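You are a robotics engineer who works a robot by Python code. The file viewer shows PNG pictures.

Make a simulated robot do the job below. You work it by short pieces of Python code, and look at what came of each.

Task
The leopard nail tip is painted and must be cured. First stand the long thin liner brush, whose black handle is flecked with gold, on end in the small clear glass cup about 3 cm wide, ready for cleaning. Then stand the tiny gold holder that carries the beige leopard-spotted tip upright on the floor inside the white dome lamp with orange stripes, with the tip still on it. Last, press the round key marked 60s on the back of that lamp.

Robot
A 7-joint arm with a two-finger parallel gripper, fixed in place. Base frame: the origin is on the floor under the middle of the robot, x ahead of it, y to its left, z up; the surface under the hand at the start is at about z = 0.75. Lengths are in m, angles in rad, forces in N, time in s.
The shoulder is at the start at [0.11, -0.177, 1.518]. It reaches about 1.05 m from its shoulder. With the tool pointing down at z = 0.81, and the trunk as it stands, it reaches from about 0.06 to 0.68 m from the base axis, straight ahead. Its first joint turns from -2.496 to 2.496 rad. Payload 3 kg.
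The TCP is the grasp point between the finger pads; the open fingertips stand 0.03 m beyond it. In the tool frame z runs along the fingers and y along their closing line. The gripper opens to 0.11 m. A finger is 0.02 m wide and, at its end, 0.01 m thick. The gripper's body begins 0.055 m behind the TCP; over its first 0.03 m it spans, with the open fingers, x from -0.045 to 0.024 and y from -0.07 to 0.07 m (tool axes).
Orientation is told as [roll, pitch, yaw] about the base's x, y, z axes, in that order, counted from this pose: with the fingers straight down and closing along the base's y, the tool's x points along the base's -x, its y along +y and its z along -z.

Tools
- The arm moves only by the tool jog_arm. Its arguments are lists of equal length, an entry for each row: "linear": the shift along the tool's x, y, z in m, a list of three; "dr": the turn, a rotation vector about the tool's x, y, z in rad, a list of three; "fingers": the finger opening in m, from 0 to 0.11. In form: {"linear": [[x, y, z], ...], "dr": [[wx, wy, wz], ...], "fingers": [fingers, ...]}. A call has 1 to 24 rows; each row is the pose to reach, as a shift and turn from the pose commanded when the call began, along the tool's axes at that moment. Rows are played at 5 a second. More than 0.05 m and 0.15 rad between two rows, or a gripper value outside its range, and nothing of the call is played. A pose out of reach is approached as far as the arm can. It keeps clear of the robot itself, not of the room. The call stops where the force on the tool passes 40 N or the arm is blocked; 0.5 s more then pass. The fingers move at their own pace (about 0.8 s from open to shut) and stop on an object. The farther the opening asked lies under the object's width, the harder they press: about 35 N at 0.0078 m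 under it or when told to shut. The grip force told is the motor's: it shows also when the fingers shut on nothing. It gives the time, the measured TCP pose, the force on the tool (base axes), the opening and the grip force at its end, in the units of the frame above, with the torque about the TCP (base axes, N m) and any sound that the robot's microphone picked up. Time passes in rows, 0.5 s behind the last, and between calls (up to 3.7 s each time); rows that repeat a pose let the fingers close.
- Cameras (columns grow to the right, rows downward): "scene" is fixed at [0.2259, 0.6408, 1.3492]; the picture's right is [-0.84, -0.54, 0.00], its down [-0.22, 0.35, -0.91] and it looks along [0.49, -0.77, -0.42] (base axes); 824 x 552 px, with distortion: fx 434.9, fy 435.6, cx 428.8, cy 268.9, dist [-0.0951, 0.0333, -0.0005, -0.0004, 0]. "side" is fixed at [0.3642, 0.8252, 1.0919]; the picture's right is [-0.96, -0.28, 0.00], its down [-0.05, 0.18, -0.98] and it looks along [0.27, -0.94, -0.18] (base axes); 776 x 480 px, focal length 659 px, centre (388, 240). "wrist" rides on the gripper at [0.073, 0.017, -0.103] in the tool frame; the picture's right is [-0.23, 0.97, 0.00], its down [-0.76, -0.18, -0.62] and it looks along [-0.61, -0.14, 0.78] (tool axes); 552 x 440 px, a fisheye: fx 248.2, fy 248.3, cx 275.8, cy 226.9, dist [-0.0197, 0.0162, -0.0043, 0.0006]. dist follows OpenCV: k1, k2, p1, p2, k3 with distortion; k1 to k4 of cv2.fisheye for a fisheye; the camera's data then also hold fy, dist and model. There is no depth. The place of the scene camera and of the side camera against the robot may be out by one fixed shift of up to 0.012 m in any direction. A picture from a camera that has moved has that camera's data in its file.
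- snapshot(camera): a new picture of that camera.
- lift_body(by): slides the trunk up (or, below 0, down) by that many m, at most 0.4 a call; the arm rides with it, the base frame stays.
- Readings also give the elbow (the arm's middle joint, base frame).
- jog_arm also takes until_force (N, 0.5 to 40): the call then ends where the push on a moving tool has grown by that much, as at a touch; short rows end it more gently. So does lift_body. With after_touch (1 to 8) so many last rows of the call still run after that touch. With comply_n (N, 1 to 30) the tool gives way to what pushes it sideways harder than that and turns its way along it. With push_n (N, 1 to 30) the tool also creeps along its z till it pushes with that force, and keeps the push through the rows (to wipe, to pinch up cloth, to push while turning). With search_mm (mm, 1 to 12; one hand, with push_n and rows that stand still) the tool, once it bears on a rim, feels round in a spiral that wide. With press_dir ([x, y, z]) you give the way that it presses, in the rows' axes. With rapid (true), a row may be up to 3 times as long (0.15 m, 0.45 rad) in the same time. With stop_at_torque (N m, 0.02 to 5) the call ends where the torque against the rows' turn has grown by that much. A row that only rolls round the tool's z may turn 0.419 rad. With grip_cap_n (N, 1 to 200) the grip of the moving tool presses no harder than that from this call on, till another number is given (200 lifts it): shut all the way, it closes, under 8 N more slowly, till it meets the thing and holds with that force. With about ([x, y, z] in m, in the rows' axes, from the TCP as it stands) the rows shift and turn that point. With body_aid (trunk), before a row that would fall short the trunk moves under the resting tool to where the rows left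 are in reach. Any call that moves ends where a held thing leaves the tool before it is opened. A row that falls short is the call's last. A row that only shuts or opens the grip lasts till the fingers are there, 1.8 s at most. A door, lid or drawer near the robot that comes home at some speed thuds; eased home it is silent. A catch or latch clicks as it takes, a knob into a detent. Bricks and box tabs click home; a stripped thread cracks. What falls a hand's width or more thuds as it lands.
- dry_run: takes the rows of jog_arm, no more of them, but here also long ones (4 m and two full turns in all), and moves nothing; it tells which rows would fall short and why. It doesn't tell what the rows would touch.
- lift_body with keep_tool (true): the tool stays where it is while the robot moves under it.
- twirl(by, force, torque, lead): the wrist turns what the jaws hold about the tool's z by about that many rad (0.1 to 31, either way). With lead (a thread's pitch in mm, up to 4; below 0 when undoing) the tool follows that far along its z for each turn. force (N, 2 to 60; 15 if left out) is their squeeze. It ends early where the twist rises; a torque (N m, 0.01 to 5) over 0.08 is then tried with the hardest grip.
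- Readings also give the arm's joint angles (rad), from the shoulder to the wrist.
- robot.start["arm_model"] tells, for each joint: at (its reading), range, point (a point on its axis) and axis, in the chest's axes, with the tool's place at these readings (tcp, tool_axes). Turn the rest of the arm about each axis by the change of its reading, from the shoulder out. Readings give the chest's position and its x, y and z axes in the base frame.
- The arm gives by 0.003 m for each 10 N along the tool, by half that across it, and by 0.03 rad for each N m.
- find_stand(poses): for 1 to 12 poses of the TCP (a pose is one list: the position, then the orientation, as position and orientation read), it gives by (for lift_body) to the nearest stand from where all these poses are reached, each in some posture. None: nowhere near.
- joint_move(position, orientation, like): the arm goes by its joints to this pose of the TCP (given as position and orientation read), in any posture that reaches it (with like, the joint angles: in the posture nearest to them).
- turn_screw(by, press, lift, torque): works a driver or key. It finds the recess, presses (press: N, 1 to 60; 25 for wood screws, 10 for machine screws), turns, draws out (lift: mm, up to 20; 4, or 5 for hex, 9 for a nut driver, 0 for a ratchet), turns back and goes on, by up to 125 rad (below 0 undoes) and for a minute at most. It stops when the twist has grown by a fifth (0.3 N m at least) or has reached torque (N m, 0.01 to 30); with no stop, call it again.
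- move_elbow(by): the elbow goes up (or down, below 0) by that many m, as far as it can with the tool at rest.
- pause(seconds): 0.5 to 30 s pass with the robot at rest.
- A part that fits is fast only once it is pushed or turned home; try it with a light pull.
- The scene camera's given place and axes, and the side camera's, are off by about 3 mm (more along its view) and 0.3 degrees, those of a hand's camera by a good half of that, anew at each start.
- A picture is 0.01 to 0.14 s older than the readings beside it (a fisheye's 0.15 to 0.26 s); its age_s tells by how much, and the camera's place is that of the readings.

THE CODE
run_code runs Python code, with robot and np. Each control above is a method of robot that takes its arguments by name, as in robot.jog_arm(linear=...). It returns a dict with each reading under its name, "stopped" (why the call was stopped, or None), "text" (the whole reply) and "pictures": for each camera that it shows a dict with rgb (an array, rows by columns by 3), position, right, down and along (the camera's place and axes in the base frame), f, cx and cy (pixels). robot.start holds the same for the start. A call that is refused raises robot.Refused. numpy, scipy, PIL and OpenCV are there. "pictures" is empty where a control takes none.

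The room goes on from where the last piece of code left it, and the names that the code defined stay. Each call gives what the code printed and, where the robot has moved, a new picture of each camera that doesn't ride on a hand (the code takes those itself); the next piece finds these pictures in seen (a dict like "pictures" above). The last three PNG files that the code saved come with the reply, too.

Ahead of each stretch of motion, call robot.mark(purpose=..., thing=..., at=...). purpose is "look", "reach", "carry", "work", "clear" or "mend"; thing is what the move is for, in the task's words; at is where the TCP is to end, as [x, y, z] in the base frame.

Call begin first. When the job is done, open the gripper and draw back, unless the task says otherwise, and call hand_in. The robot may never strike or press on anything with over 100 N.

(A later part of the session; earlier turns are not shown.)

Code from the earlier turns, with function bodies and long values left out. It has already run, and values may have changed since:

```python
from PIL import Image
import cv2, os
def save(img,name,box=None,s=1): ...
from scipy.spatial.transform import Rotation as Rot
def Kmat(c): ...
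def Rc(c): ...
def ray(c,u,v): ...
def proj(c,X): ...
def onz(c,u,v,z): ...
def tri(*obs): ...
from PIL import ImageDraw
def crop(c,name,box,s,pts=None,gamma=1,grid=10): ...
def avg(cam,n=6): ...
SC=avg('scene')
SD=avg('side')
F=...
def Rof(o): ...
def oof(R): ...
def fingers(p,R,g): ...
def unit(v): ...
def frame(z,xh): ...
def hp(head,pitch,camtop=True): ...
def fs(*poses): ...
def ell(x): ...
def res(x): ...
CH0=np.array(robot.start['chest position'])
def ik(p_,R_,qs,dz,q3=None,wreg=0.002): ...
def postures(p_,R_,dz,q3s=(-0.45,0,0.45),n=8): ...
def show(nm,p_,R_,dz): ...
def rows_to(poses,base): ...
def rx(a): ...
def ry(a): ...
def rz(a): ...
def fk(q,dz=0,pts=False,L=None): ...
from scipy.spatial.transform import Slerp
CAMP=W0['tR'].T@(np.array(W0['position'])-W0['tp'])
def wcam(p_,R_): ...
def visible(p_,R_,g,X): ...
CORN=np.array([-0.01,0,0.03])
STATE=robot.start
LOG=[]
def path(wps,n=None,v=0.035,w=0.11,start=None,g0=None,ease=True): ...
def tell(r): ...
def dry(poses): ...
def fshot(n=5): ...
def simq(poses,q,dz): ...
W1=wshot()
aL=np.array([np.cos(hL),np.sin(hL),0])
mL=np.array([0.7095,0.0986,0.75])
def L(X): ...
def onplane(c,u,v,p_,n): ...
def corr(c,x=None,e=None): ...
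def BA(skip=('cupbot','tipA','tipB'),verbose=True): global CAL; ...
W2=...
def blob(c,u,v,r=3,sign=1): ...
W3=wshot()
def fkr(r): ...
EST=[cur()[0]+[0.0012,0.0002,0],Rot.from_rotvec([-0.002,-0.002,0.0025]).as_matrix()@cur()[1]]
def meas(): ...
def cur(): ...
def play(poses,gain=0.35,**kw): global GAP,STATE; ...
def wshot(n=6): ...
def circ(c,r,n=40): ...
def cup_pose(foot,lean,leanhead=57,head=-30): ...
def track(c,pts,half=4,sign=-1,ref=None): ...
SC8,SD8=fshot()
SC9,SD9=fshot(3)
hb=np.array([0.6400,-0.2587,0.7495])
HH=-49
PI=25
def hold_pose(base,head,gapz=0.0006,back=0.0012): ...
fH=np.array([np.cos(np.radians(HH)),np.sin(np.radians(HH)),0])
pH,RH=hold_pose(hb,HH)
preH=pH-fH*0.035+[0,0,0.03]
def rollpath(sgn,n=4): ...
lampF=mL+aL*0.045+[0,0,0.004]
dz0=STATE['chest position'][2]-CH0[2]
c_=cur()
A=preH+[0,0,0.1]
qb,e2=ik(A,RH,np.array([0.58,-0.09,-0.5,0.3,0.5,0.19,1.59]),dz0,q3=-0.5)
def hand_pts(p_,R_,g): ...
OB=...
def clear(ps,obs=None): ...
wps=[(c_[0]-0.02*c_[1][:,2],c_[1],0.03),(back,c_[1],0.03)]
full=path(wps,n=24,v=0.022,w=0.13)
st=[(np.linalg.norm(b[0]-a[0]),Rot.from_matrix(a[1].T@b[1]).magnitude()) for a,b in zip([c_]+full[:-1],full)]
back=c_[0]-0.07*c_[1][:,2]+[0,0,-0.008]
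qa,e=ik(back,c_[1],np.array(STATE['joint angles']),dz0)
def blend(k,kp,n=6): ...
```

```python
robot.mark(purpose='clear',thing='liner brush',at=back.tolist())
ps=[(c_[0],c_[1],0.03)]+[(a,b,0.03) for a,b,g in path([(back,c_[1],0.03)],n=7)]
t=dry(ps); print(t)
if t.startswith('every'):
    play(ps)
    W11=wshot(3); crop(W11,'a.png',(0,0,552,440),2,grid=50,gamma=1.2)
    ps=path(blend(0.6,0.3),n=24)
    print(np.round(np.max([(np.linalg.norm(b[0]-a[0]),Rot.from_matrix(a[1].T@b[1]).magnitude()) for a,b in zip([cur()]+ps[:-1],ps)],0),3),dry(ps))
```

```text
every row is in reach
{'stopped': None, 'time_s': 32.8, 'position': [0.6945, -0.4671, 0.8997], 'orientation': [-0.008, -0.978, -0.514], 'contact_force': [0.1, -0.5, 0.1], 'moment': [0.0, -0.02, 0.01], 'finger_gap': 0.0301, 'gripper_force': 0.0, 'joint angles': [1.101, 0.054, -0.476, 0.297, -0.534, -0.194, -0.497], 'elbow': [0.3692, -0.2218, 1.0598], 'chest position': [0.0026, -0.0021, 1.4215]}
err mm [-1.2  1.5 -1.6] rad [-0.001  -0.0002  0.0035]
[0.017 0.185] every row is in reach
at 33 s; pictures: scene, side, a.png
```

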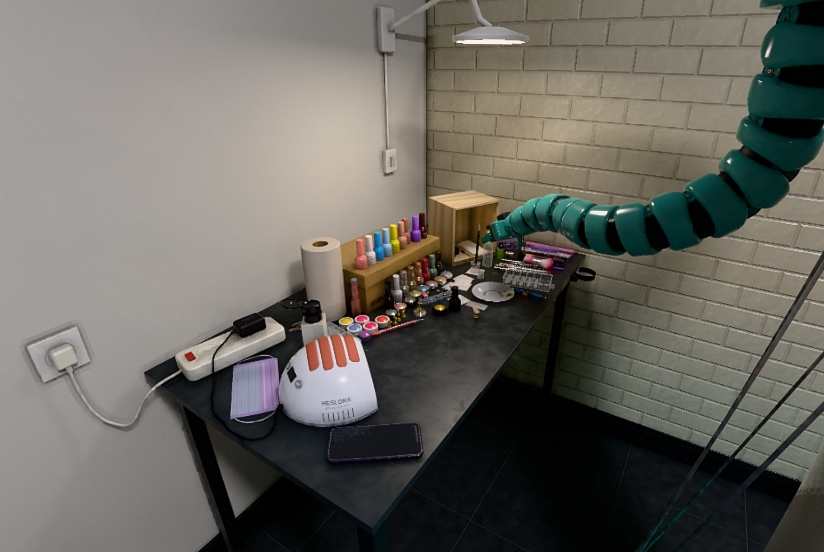

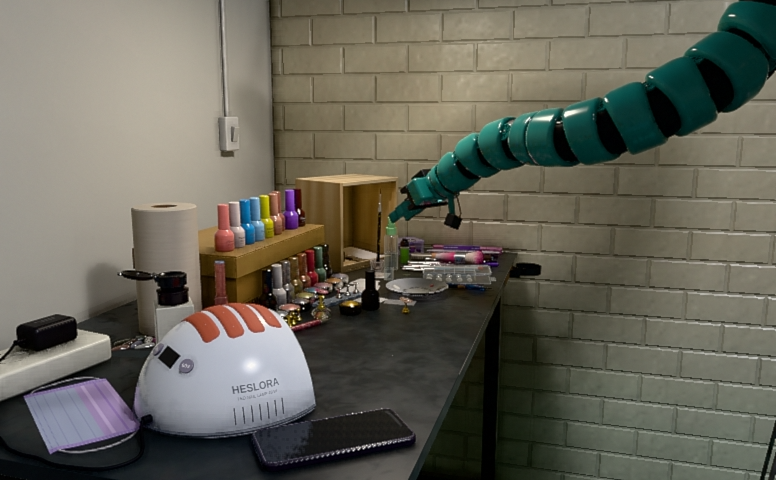

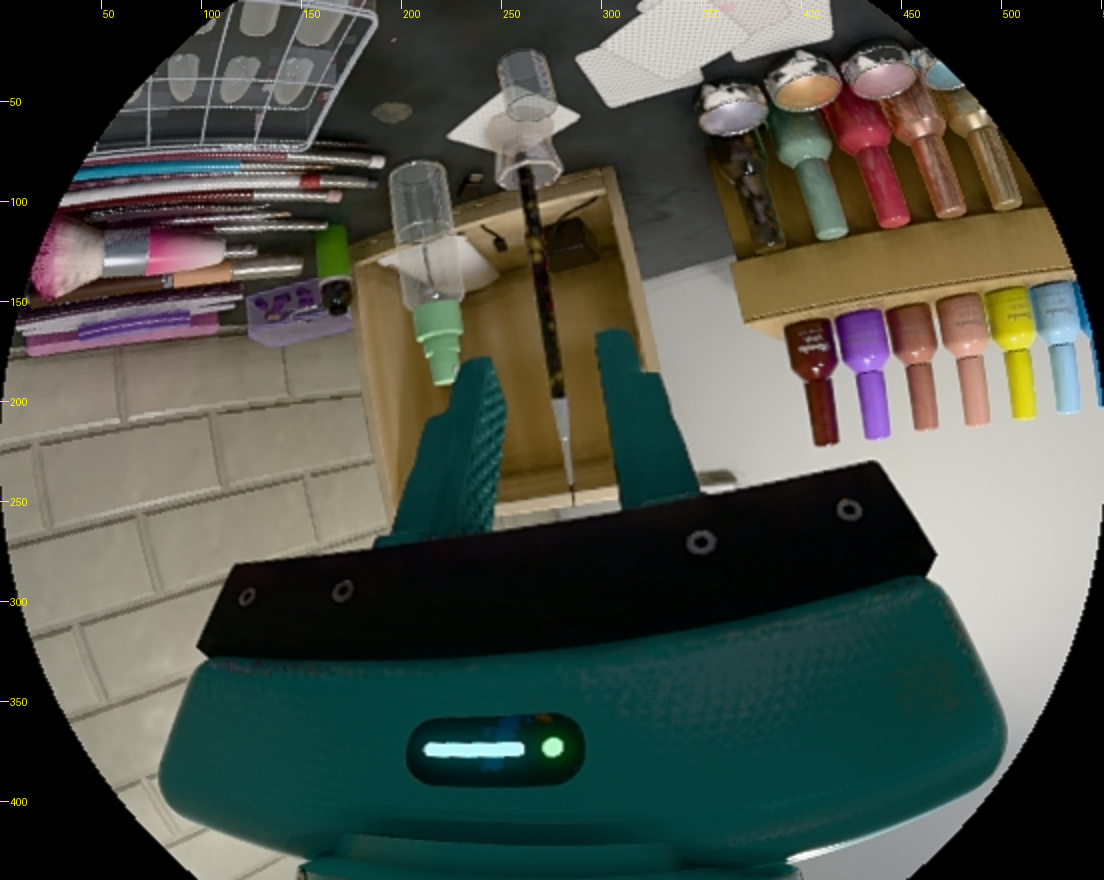

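```python
Xv=np.array([0.7712,-0.5116,0.766])+np.linspace(0,0.178,30)[:,None]*[0,0,1]
ims=[]
s1=dict(seen['side']); s1['name']='side'
for c in [SD9,s1]+[robot.snapshot(camera='side')['pictures']['side'] for i in range(3)]:
    ims.append(crop(c,None,(362,180,392,280),8,proj(corr(SD8),Xv[::3]),gamma=1.5))
o=Image.new('RGB',(sum(i.width for i in ims),ims[0].height))
for k,i in enumerate(ims): o.paste(i,(k*i.width,0))
o.save('a.png')
W12=wshot(2)
ims=[crop(c,None,(240,50,300,265),5,proj(corr(W11),Xv[::3]),gamma=1.5) for c in (W11,W12)]
o=Image.new('RGB',(sum(i.width for i in ims),ims[0].height))
for k,i in enumerate(ims): o.paste(i,(k*i.width,0))
o.save('b.png')
```

```text
at 33 s; pictures: a.png, b.png
```

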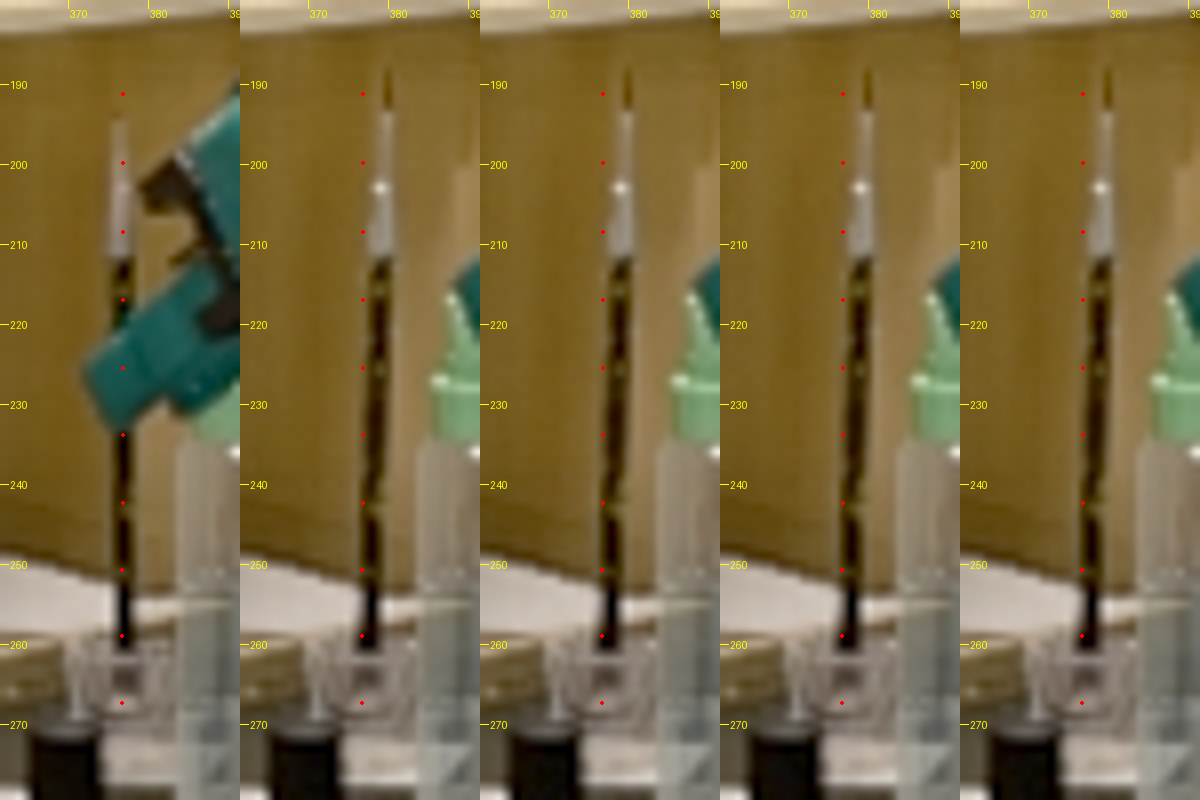

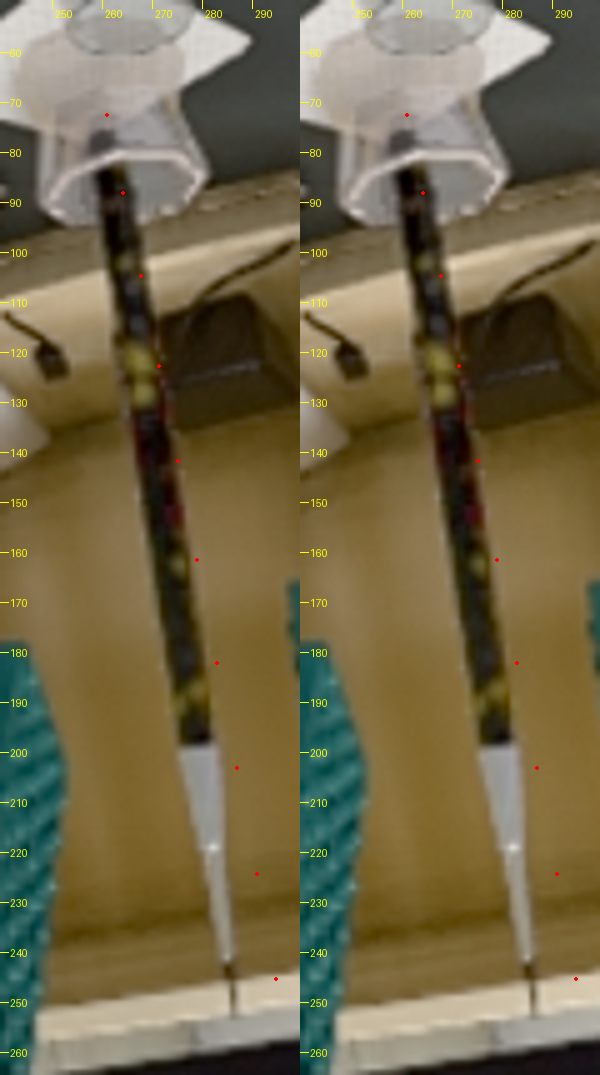

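```python
def strip(cams,name,box,s,pts=None,gamma=1.5):
    ims=[crop(c,None,box,s,pts,gamma=gamma) for c in cams]
    o=Image.new('RGB',(sum(i.width for i in ims),ims[0].height))
    for k,i in enumerate(ims): o.paste(i,(k*i.width,0))
    o.save(name)
Ls=[];Lw=[]
for i in range(3):
    r=robot.pause(seconds=0.7); print(r['time_s'],r['text'][-200:] if 'sound' in r['text'] else '')
    Ls.append(robot.snapshot(camera='side')['pictures']['side']); Lw.append(robot.snapshot(camera='wrist')['pictures']['wrist'])
strip(Ls,'a.png',(350,180,420,290),6,proj(corr(SD8),Xv[::3]))
strip(Lw,'b.png',(190,40,320,265),3.5,proj(corr(W11),Xv[::3]))
```

```text
33.5 
34.2 
34.9
at 35 s; pictures: scene, side, a.png, b.png
```

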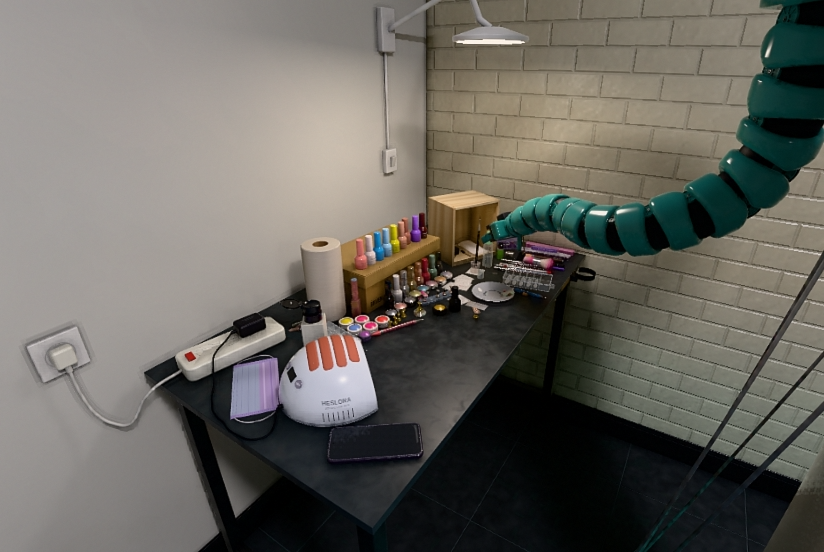

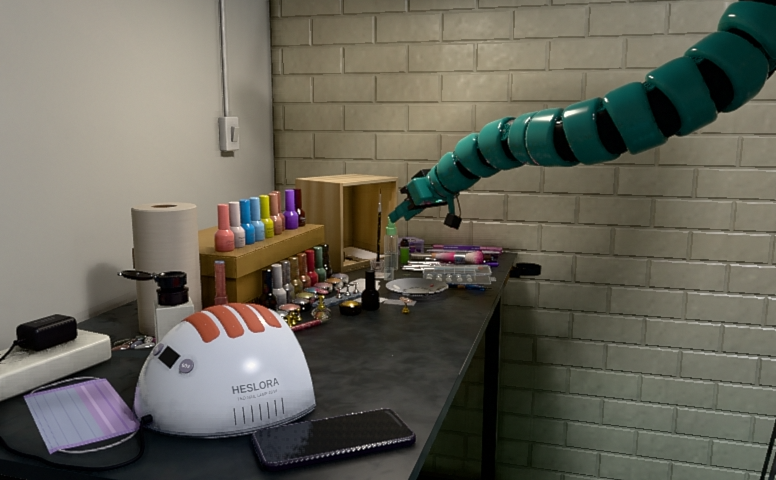

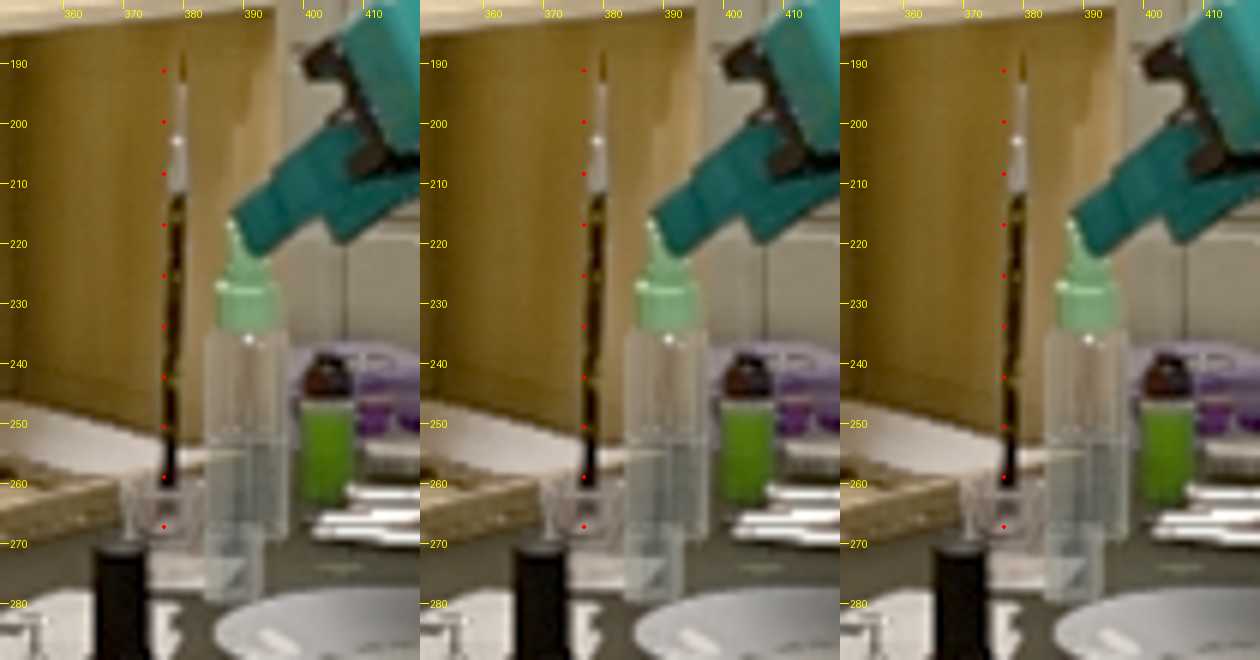

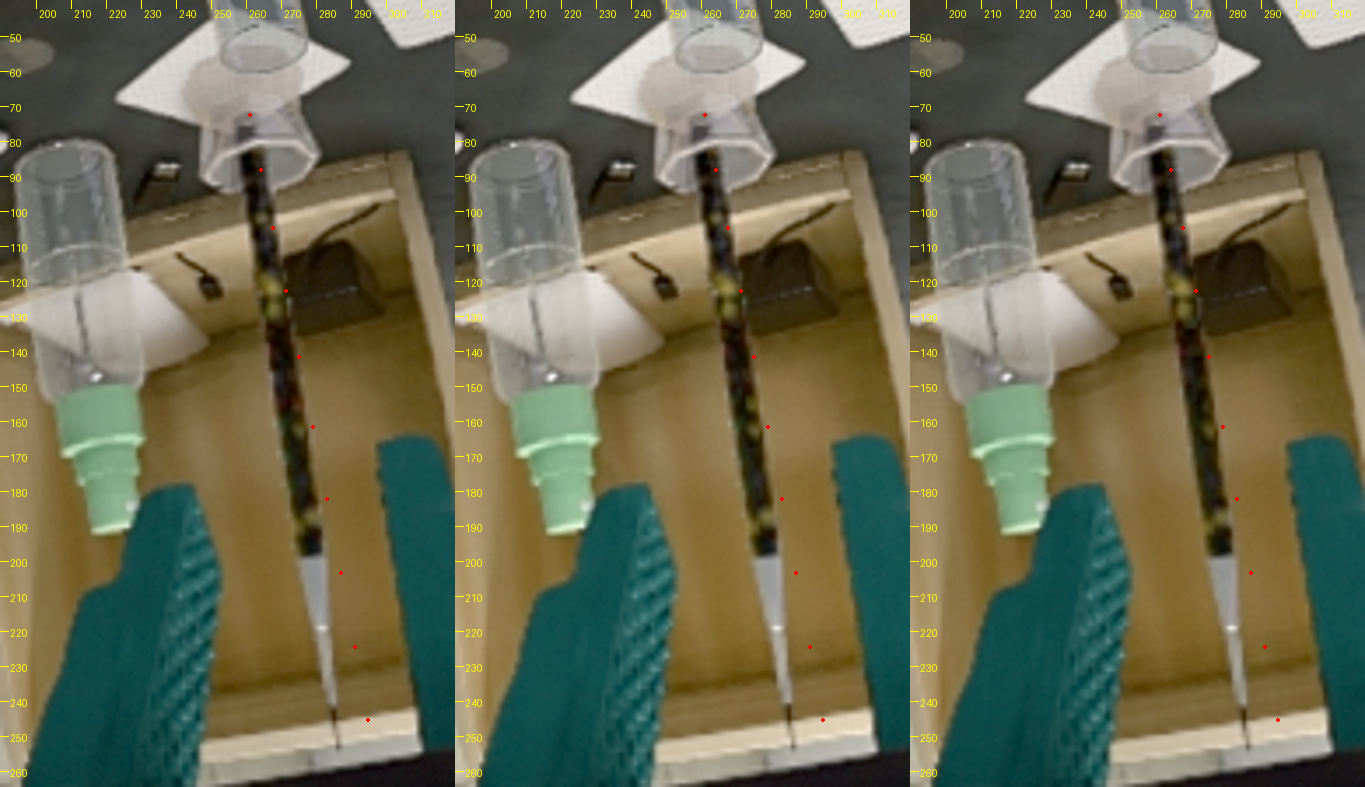

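```python
def shift(a,b,box):
    A=np.asarray(a['rgb'],float).mean(2)[box[1]:box[3],box[0]:box[2]];B=np.asarray(b['rgb'],float).mean(2)[box[1]:box[3],box[0]:box[2]]
    A=cv2.GaussianBlur(A,(0,0),0.8);B=cv2.GaussianBlur(B,(0,0),0.8)
    gy,gx=np.gradient((A+B)/2); M=np.c_[gx.ravel(),gy.ravel(),A.ravel(),np.ones(A.size)]
    return np.round(-np.linalg.lstsq(M,(B-A).ravel(),rcond=None)[0][:2],2)
for b in Lw: print('wrist brush',shift(W11,b,(270,185,292,235)),'bottle',shift(W11,b,(200,145,228,178)),'cup',shift(W11,b,(244,72,283,98)))
for b in Ls: print('side brush',shift(s1,b,(373,190,385,225)))
print('cup since start',shift(SD,Ls[-1],(367,257,375,270)),shift(SD,Ls[-1],(379,257,386,278)))
print('scene cup',shift(SC,seen['scene'],(468,264,483,272)))
```

```text
wrist brush [-0.64 -0.11] bottle [-0.55 -0.09] cup [-0.52 -0.3 ]
wrist brush [-0.67 -0.11] bottle [-0.59 -0.09] cup [-0.54 -0.3 ]
wrist brush [-0.65 -0.  ] bottle [-0.61 -0.05] cup [-0.58 -0.24]
side brush [-0.   -0.01]
side brush [-0.  0.]
side brush [-0. -0.]
cup since start [-0.31 -0.02] [ 0.12 -0.26]
scene cup [ 0.01 -0.05]
at 35 s; pictures: none, as the robot has not moved
```

```python
robot.mark(purpose='reach',thing='gold holder with the leopard tip',at=pH.tolist())
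ps=path(blend(0.6,0.3),n=24)
r=play(ps,rapid=True)
W13=wshot(); crop(W13,'a.png',(0,0,552,440),2,grid=50,gamma=1.2)
print('side brush',shift(s1,robot.snapshot(camera='side')['pictures']['side'],(373,190,385,225)))
```

```text
{'stopped': None, 'time_s': 39.9, 'position': [0.6019, -0.2148, 0.9013], 'orientation': [-0.001, 1.135, 2.284], 'contact_force': [0.7, 0.0, -0.3], 'moment': [-0.01, 0.0, 0.02], 'finger_gap': 0.0301, 'gripper_force': 0.2, 'joint angles': [0.227, -0.023, -0.468, 0.36, 1.11, 0.253, 1.306], 'elbow': [0.2544, -0.0082, 1.0441], 'chest position': [0.001, -0.0001, 1.4238]}
err mm [-0.9  1.1 -0.5] rad [-0.0001 -0.0007 -0.0015]
side brush [0.03 0.14]
at 40 s; pictures: scene, side, a.png
```

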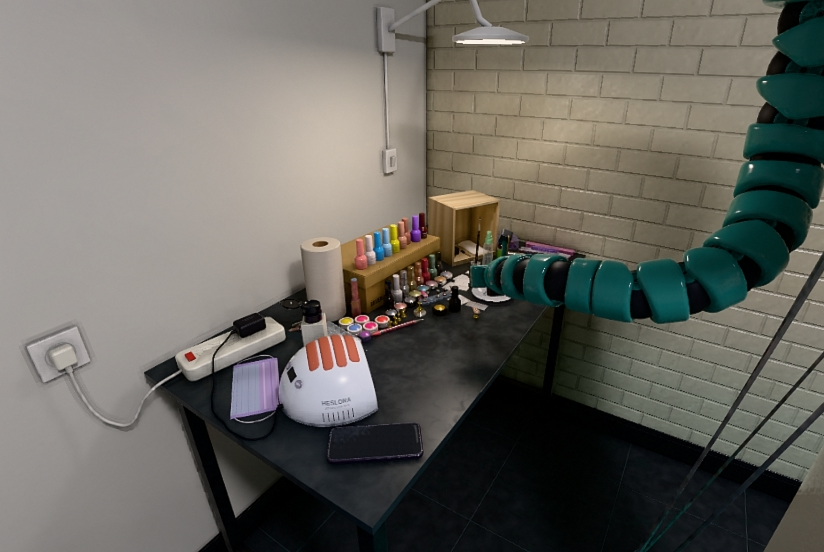

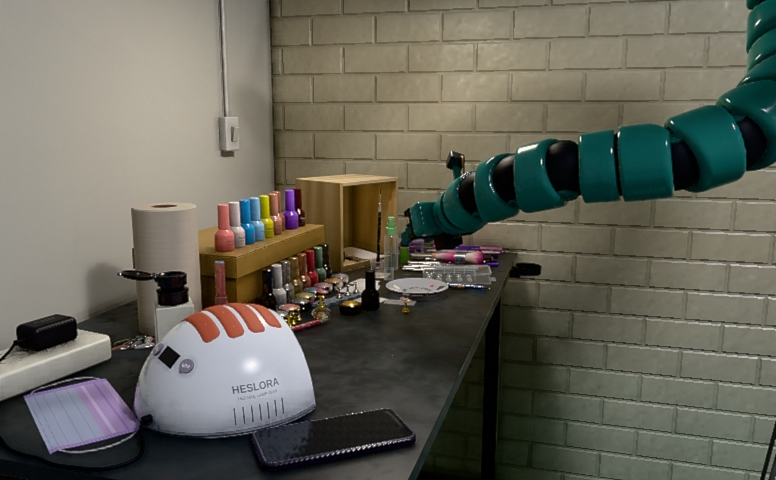

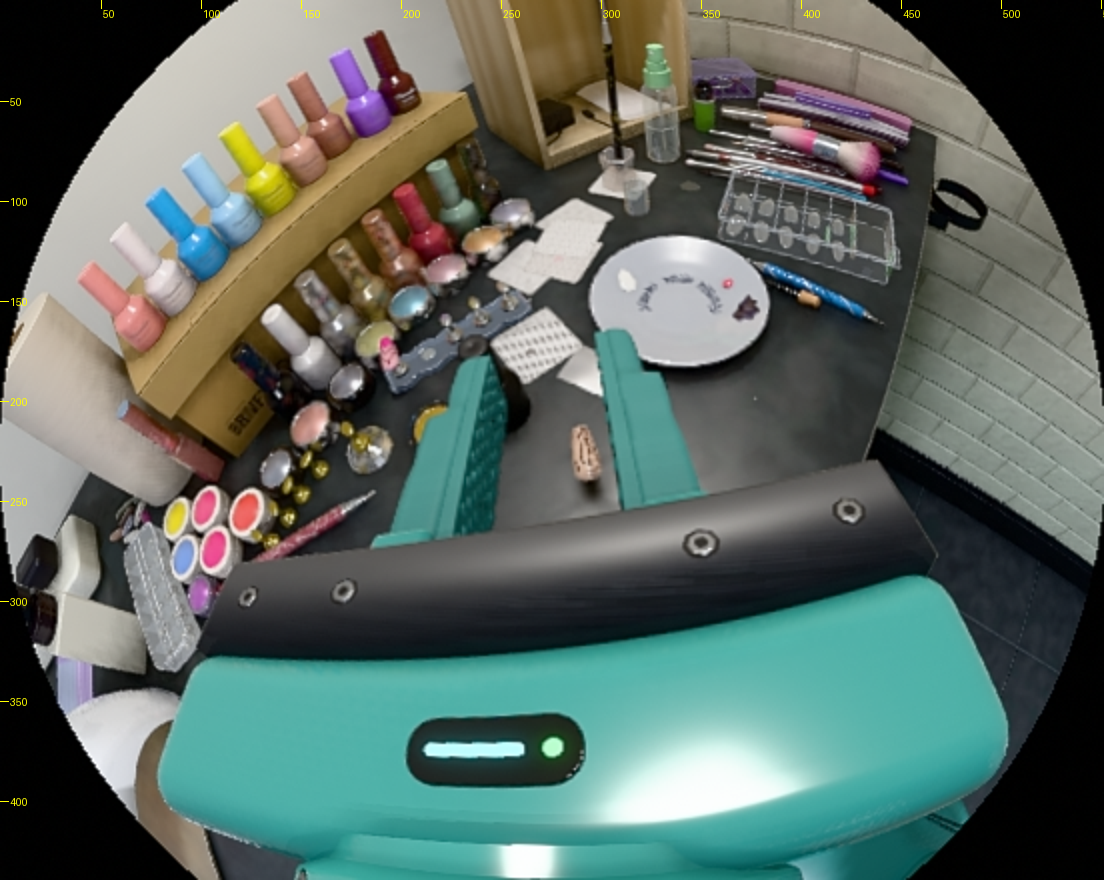

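```python
def lift(by,**kw):
    global STATE
    r=robot.lift_body(by=by,**kw); d=r['chest position'][2]-STATE['chest position'][2]; STATE=r; LOG.append(r); tell(r)
    p_=EST[0]+([0,0,0] if kw.get('keep_tool') else np.array([0,0,d])); m=meas(); print('d',d,'err mm',np.round((m[0]-p_)*1000,1))
    EST[0]=p_+0.4*(m[0]-p_); EST[1]=Rot.from_rotvec(0.35*Rot.from_matrix(m[1]@EST[1].T).as_rotvec()).as_matrix()@EST[1]
    return r
lift(-0.1)
W14=wshot(8)
crop(W14,'a.png',(0,0,552,440),2,grid=50,gamma=1.1)
u,v=proj(corr(W14),hb+[0,0,0.015])[0].astype(int)
crop(W14,'b.png',(u-30,v-35,u+30,v+35),14,gamma=1.3,grid=5)
u,v=proj(corr(W13),hb+[0,0,0.015])[0].astype(int)
crop(W13,'c.png',(u-25,v-25,u+25,v+25),16,gamma=1.3,grid=5)
```

```text
{'stopped': None, 'time_s': 41.6, 'position': [0.6028, -0.2155, 0.8015], 'orientation': [0.001, 1.135, 2.285], 'contact_force': [-0.7, -0.3, -0.3], 'moment': [0.0, -0.05, 0.0], 'finger_gap': 0.0301, 'gripper_force': 0.1, 'joint angles': [0.211, -0.019, -0.461, 0.363, 1.134, 0.257, 1.297], 'elbow': [0.2509, -0.0117, 0.9381], 'chest position': [0.0017, -0.0005, 1.3238]}
d -0.09999999999999987 err mm [ 0.3 -0.  -0.2]
at 42 s; pictures: scene, side, a.png, b.png, c.png
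```

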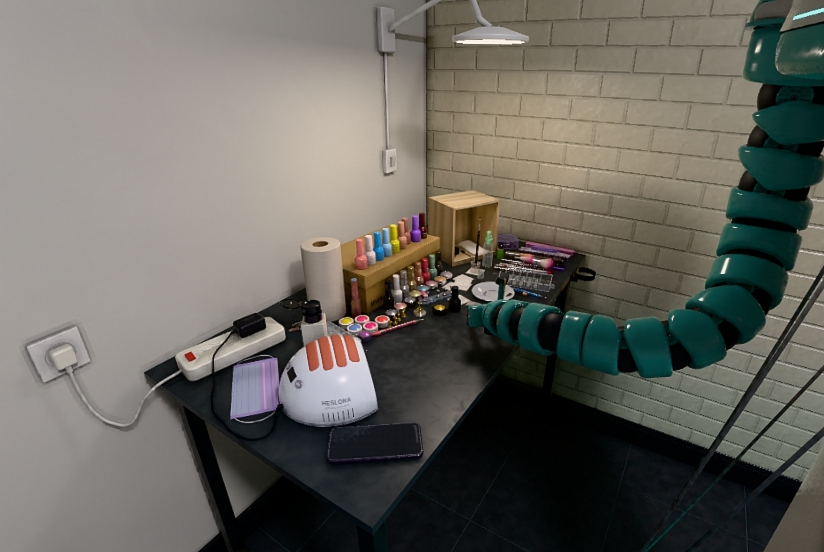

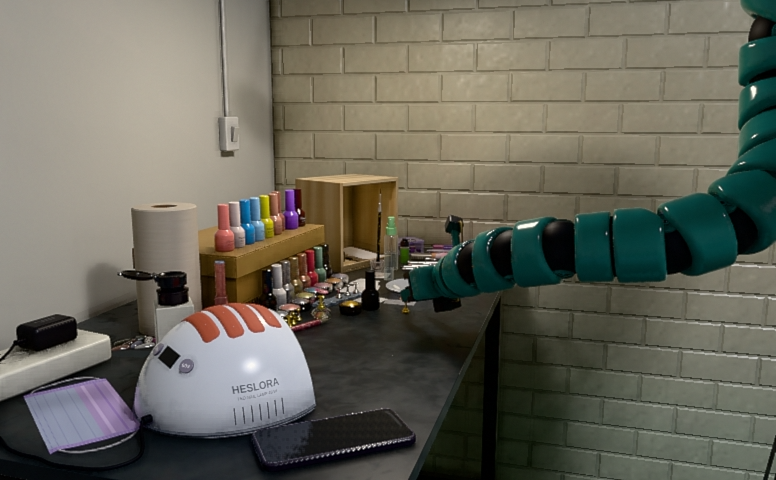

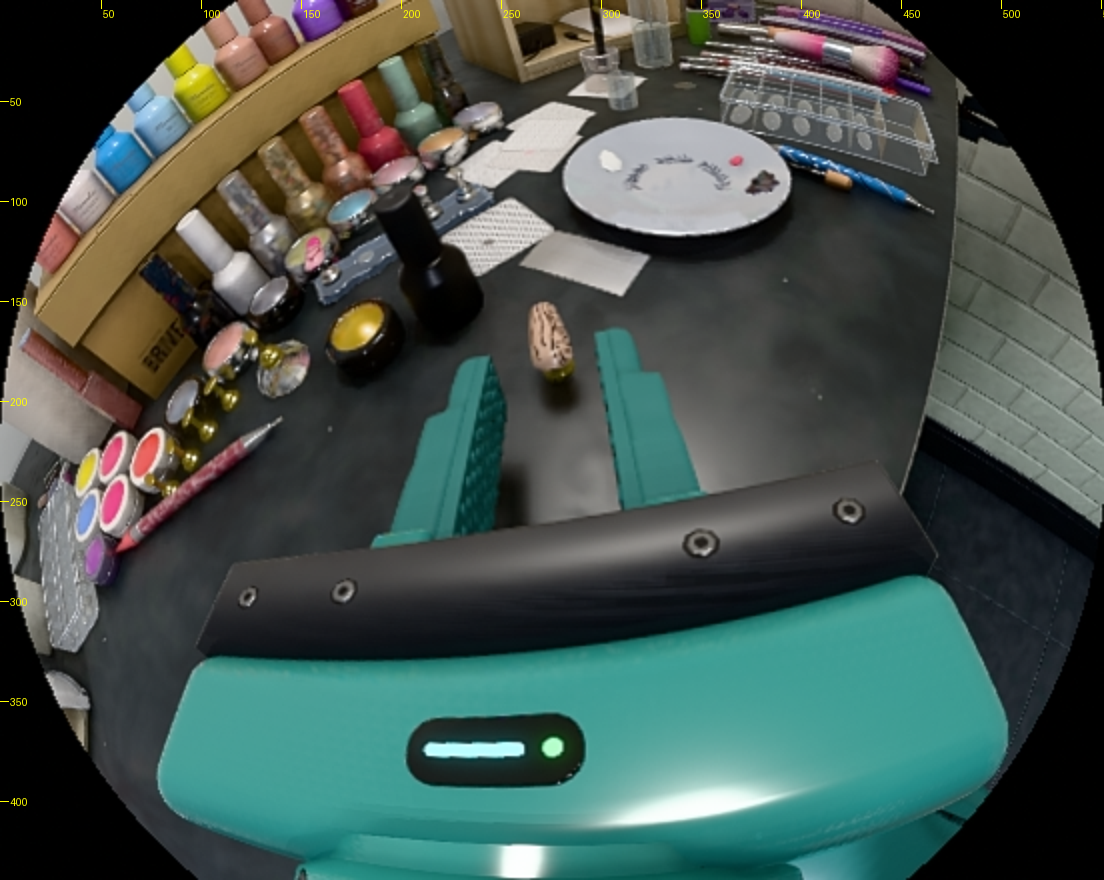

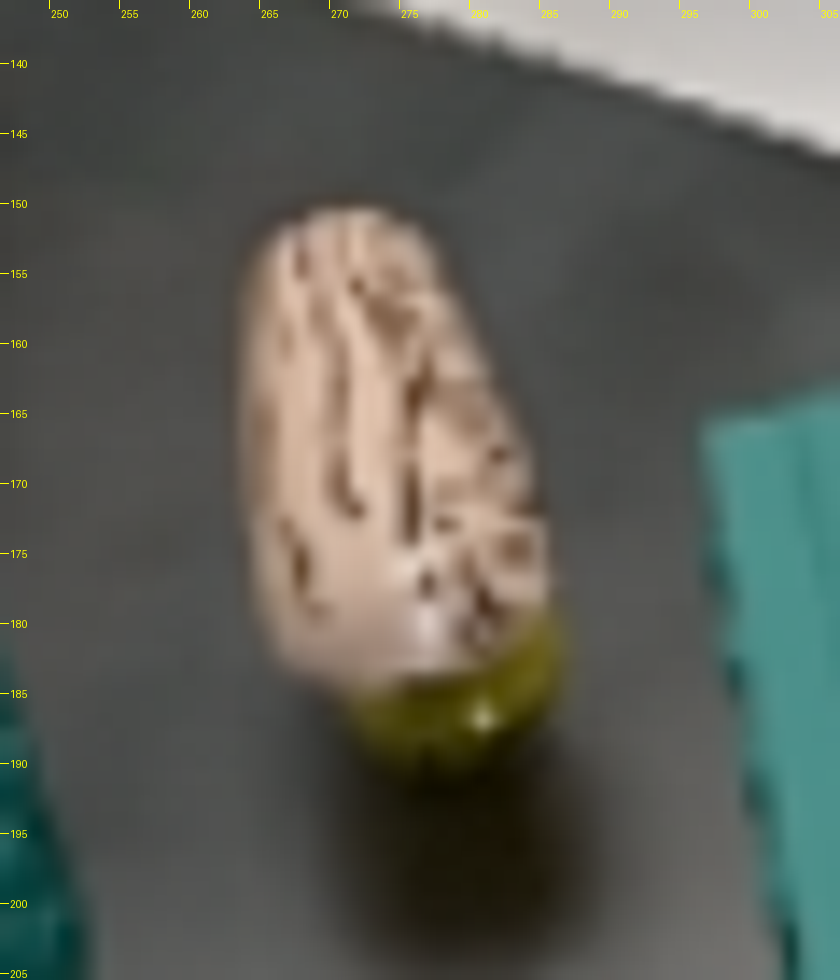

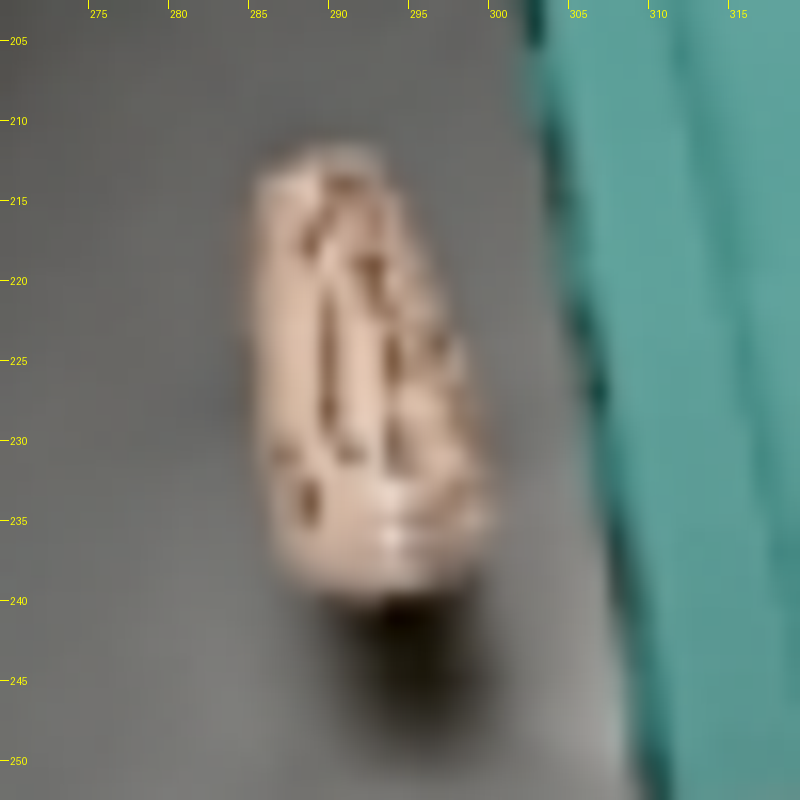

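```python
F['foil1'].append((W14,324.3,127.3));F['foil2'].append((W14,310.8,147.7));F['reddot'].append((W14,367.5,79.5));F['reddot'].append((W13,363.2,141.3))
F['speck1'].append(blob(W14,392,139.5));F['speck2'].append(blob(W14,164.3,214))
F['spraytop'].append((W13,327.3,23));F['cuptop'].append((W13,308,76.5));F['blackbottletop'].append((W13,237,172.5))
F['tipspot']=[(W14,281,179),(W3,145,199.5),(W2,178,177)]
F['tiphook']=[(W14,271.5,172),(W3,134,200.7),(W2,170,178.5),(W13,291.5,231)]
F['tipspot2']=[(W14,276.5,163),(W3,131.3,189.3),(W2,167,170)]
PT=BA(verbose=['tip','holderbase','tipspot','tiphook','tipspot2','speck1','speck2','foil1','foil2','reddot'])
nH=np.array([-fH[1],fH[0],0])
def H(X): return np.round(np.array([(X-hb)@fH,(X-hb)@nH,X[2]-0.7495])*1000,1)
def outline(c,box,thr=0.5):
    s_=8; im=cv2.resize(np.asarray(c['rgb'],np.float32)[box[1]:box[3],box[0]:box[2]],None,fx=s_,fy=s_,interpolation=cv2.INTER_CUBIC)
    g=np.minimum(im[...,0],im[...,2]*1.6); bg=np.median(g[:10]); m=(g>bg+thr*(np.percentile(g,93)-bg)).astype(np.uint8)
    m=cv2.morphologyEx(m,cv2.MORPH_CLOSE,np.ones((15,15),np.uint8))
    C=max(cv2.findContours(m,cv2.RETR_EXTERNAL,cv2.CHAIN_APPROX_NONE)[0],key=cv2.contourArea); C=cv2.convexHull(C)[:,0]
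    return (C+0.5)/s_-0.5+np.array(box[:2])
import PIL.Image as I
im=Image.new('RGB',(1000,700),'white'); d=ImageDraw.Draw(im); f=lambda h:(500+h[0]*25,350-h[1]*25)
for k in range(-20,21,5): d.line([f((k,-14)),f((k,14))],fill='#ccc'); d.line([f((-20,k)),f((20,k))],fill='#ccc'); d.text(f((k,-13)),str(k),fill='black'); d.text(f((-19.8,k)),str(k),fill='black')
for c,box,col in ((W14,(256,147,293,192),'red'),(W13,(280,207,302,245),'blue'),(W3,(110,170,156,218),'green'),(W2,(149,156,188,193),'orange'),(W1,(154,90,181,116),'purple')):
    o=outline(c,box,0.4); cc_=corr(c); hs=np.array([H(onz(cc_,u,v,0.769)) for u,v in o]); d.line([f(h) for h in np.r_[hs,hs[:1]]],fill=col,width=2)
    print(col,hs[:,0].min(),hs[:,0].max(),hs[:,1].min(),hs[:,1].max())
for c,uvs,col in ((W14,[(286.8,182),(285,186.5),(281,189.7),(276,190.3),(271,186.5)],'red'),(W3,[(143.5,189),(149.5,185.3),(155,188),(157.3,194),(155,200),(150,202.7)],'green')):
    for uv in uvs: x,y=f(H(onz(corr(c),*uv,0.7515))); d.ellipse([x-4,y-4,x+4,y+4],fill=col)
im.save('a.png')
print([H(PT[k]) for k in ('tip','holderbase','tipspot','tiphook','tipspot2')])
sd=corr(SD)
print([H(onplane(sd,*uv,hb,unit([0.27,-0.94,0]))) for uv in [(405.3,313.5),(401.3,311),(409.3,311),(405.3,306),(405.3,302.6),(405,297)]])
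```

```text
[[-0.0028 -0.0013 -0.0066]
 [ 0.0004 -0.0011 -0.0012]
 [-0.0009  0.0031 -0.0049]
 [-0.0011  0.0007  0.    ]
 [-0.0019  0.0034  0.0005]
 [-0.      0.0007  0.0016]
 [ 0.0006  0.0002 -0.0009]]
[[-0.0002 -0.0001  0.0001 -0.0008 -0.0024 -0.0008]
 [ 0.0006 -0.0004  0.0013 -0.0007 -0.0012 -0.0011]
 [-0.0002  0.0008 -0.0005 -0.0002 -0.0001  0.0016]
 [ 0.0008 -0.0002 -0.0001 -0.0003 -0.0004  0.0006]
 [-0.0003 -0.0002  0.0003 -0.0037  0.0009  0.0005]
 [-0.0002  0.0014 -0.0004  0.0009  0.0006  0.0007]
 [-0.0002 -0.0003  0.0004 -0.0001  0.0001 -0.0013]]
0.6234089019538346
holderbase [ 0.641  -0.2576  0.7522] [[-0.1, 0.1], [-0.0, 0.0], [-0.2, -0.1]]
tip [ 0.6409 -0.2573  0.7721] [[-0.2, -0.2], [-0.1, 0.3], [-0.1, -0.2], [-0.2, -0.1]]
reddot [ 0.6312 -0.4227  0.7581] [[0.0, 0.1], [-0.1, -0.2], [-0.1, 0.0], [0.1, 0.1], [-0.1, 0.6], [-0.0, 0.0], [0.1, 0.4], [0.5, -0.3]]
speck1 [ 0.579  -0.3515  0.7475] [[0.1, -0.2], [0.3, -0.2], [-0.2, -0.6], [-0.3, -0.4]]
speck2 [ 0.7209 -0.1835  0.7484] [[0.8, 0.4], [0.4, -0.2], [-0.7, 0.9], [-0.1, 0.7]]
foil1 [ 0.6398 -0.3327  0.75  ] [[-0.1, 0.4], [-0.0, 0.3], [-0.1, -0.0], [-0.0, -0.1], [0.6, 0.2]]
foil2 [ 0.6379 -0.3037  0.7495] [[0.3, 0.0], [-0.5, 0.0], [-0.0, 0.1], [-0.4, -0.2], [-0.0, -0.2], [1.2, 0.8], [0.6, 0.2]]
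tipspot [ 0.6308 -0.2521  0.7705] [[-0.5, -0.4], [-0.0, -0.4], [0.5, 0.3]]
tiphook [ 0.6383 -0.2523  0.7733] [[-0.1, 0.2], [0.2, 0.3], [-0.2, 0.1], [0.3, -0.3]]
tipspot2 [ 0.6396 -0.2606  0.7739] [[-0.2, 0.1], [-0.3, -0.1], [0.3, -0.1]]
red -13.7 20.2 -6.4 8.7
blue -14.1 19.5 -5.1 9.6
green -14.2 19.4 -6.6 8.8
orange -14.2 19.3 -5.8 8.8
purple -14.3 18.7 -6.3 8.0
[array([-0.4,  1.6, 22.6]), array([-0.2,  1.5,  2.7]), array([-11. ,  -2.6,  21. ]), array([-5.9,  2.9, 23.8]), array([ 1.2, -1.5, 24.4])]
[array([ 0.5,  1. , -3. ]), array([3.5, 7.4, 1.6]), array([-2.5, -5.3,  1.6]), array([ 0.5,  1.1, 10.7]), array([ 0.5,  1.2, 16.9]), array([ 0.8,  1.7, 27. ])]
at 42 s; pictures: a.png
```

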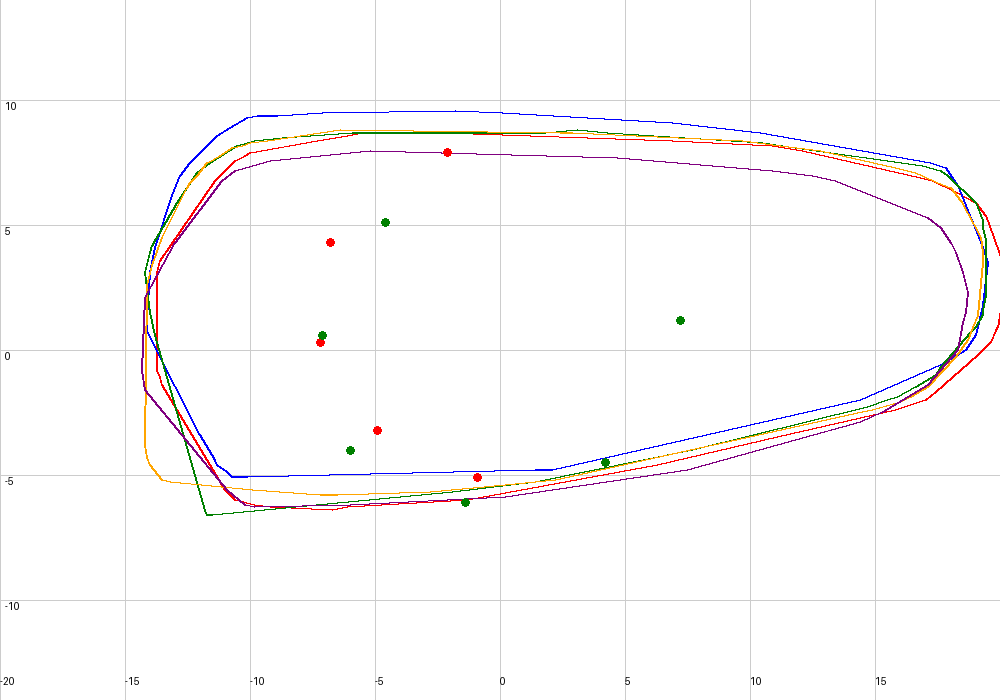

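```python
hb2=hb+fH*(-0.0005)+nH*0.0013; HH2=-45.8
pH2,RH2=hold_pose(hb2,HH2,gapz=0.0,back=0.0015)
ps=path([(pH2+[0,0,0.0045],RH2,0.03)],n=8)
print(clear(ps)); t=dry(ps); print(t)
robot.mark(purpose='reach',thing='gold holder with the leopard tip',at=pH2.tolist())
play(ps)
ps=[(pH2+[0,0,0.0045-0.0007*i],RH2,0.03) for i in range(1,13)]
r=play(ps,until_force=2.0)
print('corner',cur()[0]+cur()[1]@CORN,meas()[0]+meas()[1]@CORN)
W15=wshot(8); SC15,SD15=fshot()
c=corr(W15)
crop(W15,'a.png',(225,140,320,235),11,proj(c,circ(hb2+[0,0,0.002],0.0066,20)),gamma=1.3,grid=5)
crop(SD15,'b.png',(380,260,470,330),12,gamma=1.6,grid=5)
```

```text
{'brush': np.float64(0.265), 'spray': np.float64(0.302), 'black': np.float64(0.028), 'holder': np.float64(0.0), 'plate': np.float64(0.06), 'acr': np.float64(0.155), 'polish': np.float64(0.228), 'table': np.float64(0.0045)}
every row is in reach
{'stopped': None, 'time_s': 43.7, 'position': [0.6265, -0.2411, 0.7742], 'orientation': [-0.008, 1.136, 2.332], 'contact_force': [0.7, 0.8, -0.3], 'moment': [0.02, -0.01, -0.02], 'finger_gap': 0.0301, 'gripper_force': 0.2, 'joint angles': [0.337, -0.01, -0.415, 0.335, 1.201, 0.216, 1.297], 'elbow': [0.2722, -0.0385, 0.9224], 'chest position': [0.0018, -0.0006, 1.3239]}
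err mm [ 0.8  1.  -1.5] rad [ 0.0012 -0.0035 -0.003 ]
{'stopped': "stopped in row 8: the force on the tool changed by as much as was asked; the commanded pose now lies on the row's line, as far along as the tool got", 'time_s': 45.9, 'position': [0.6267, -0.2422, 0.771], 'orientation': [-0.006, 1.136, 2.333], 'contact_force': [0.1, 0.0, 0.5], 'moment': [0.02, -0.03, 0.03], 'finger_gap': 0.0301, 'gripper_force': 0.0, 'joint angles': [0.337, -0.007, -0.408, 0.332, 1.203, 0.22, 1.312], 'elbow': [0.2747, -0.0412, 0.9192], 'chest position': [0.0017, -0.0006, 1.3239]}
err mm [ 1.  -0.1  3.7] rad [ 0.0007 -0.0029 -0.0038]
corner [ 0.6421 -0.2586  0.7492] [ 0.6427 -0.2587  0.7493]
at 46 s; pictures: scene, side, a.png, b.png
```

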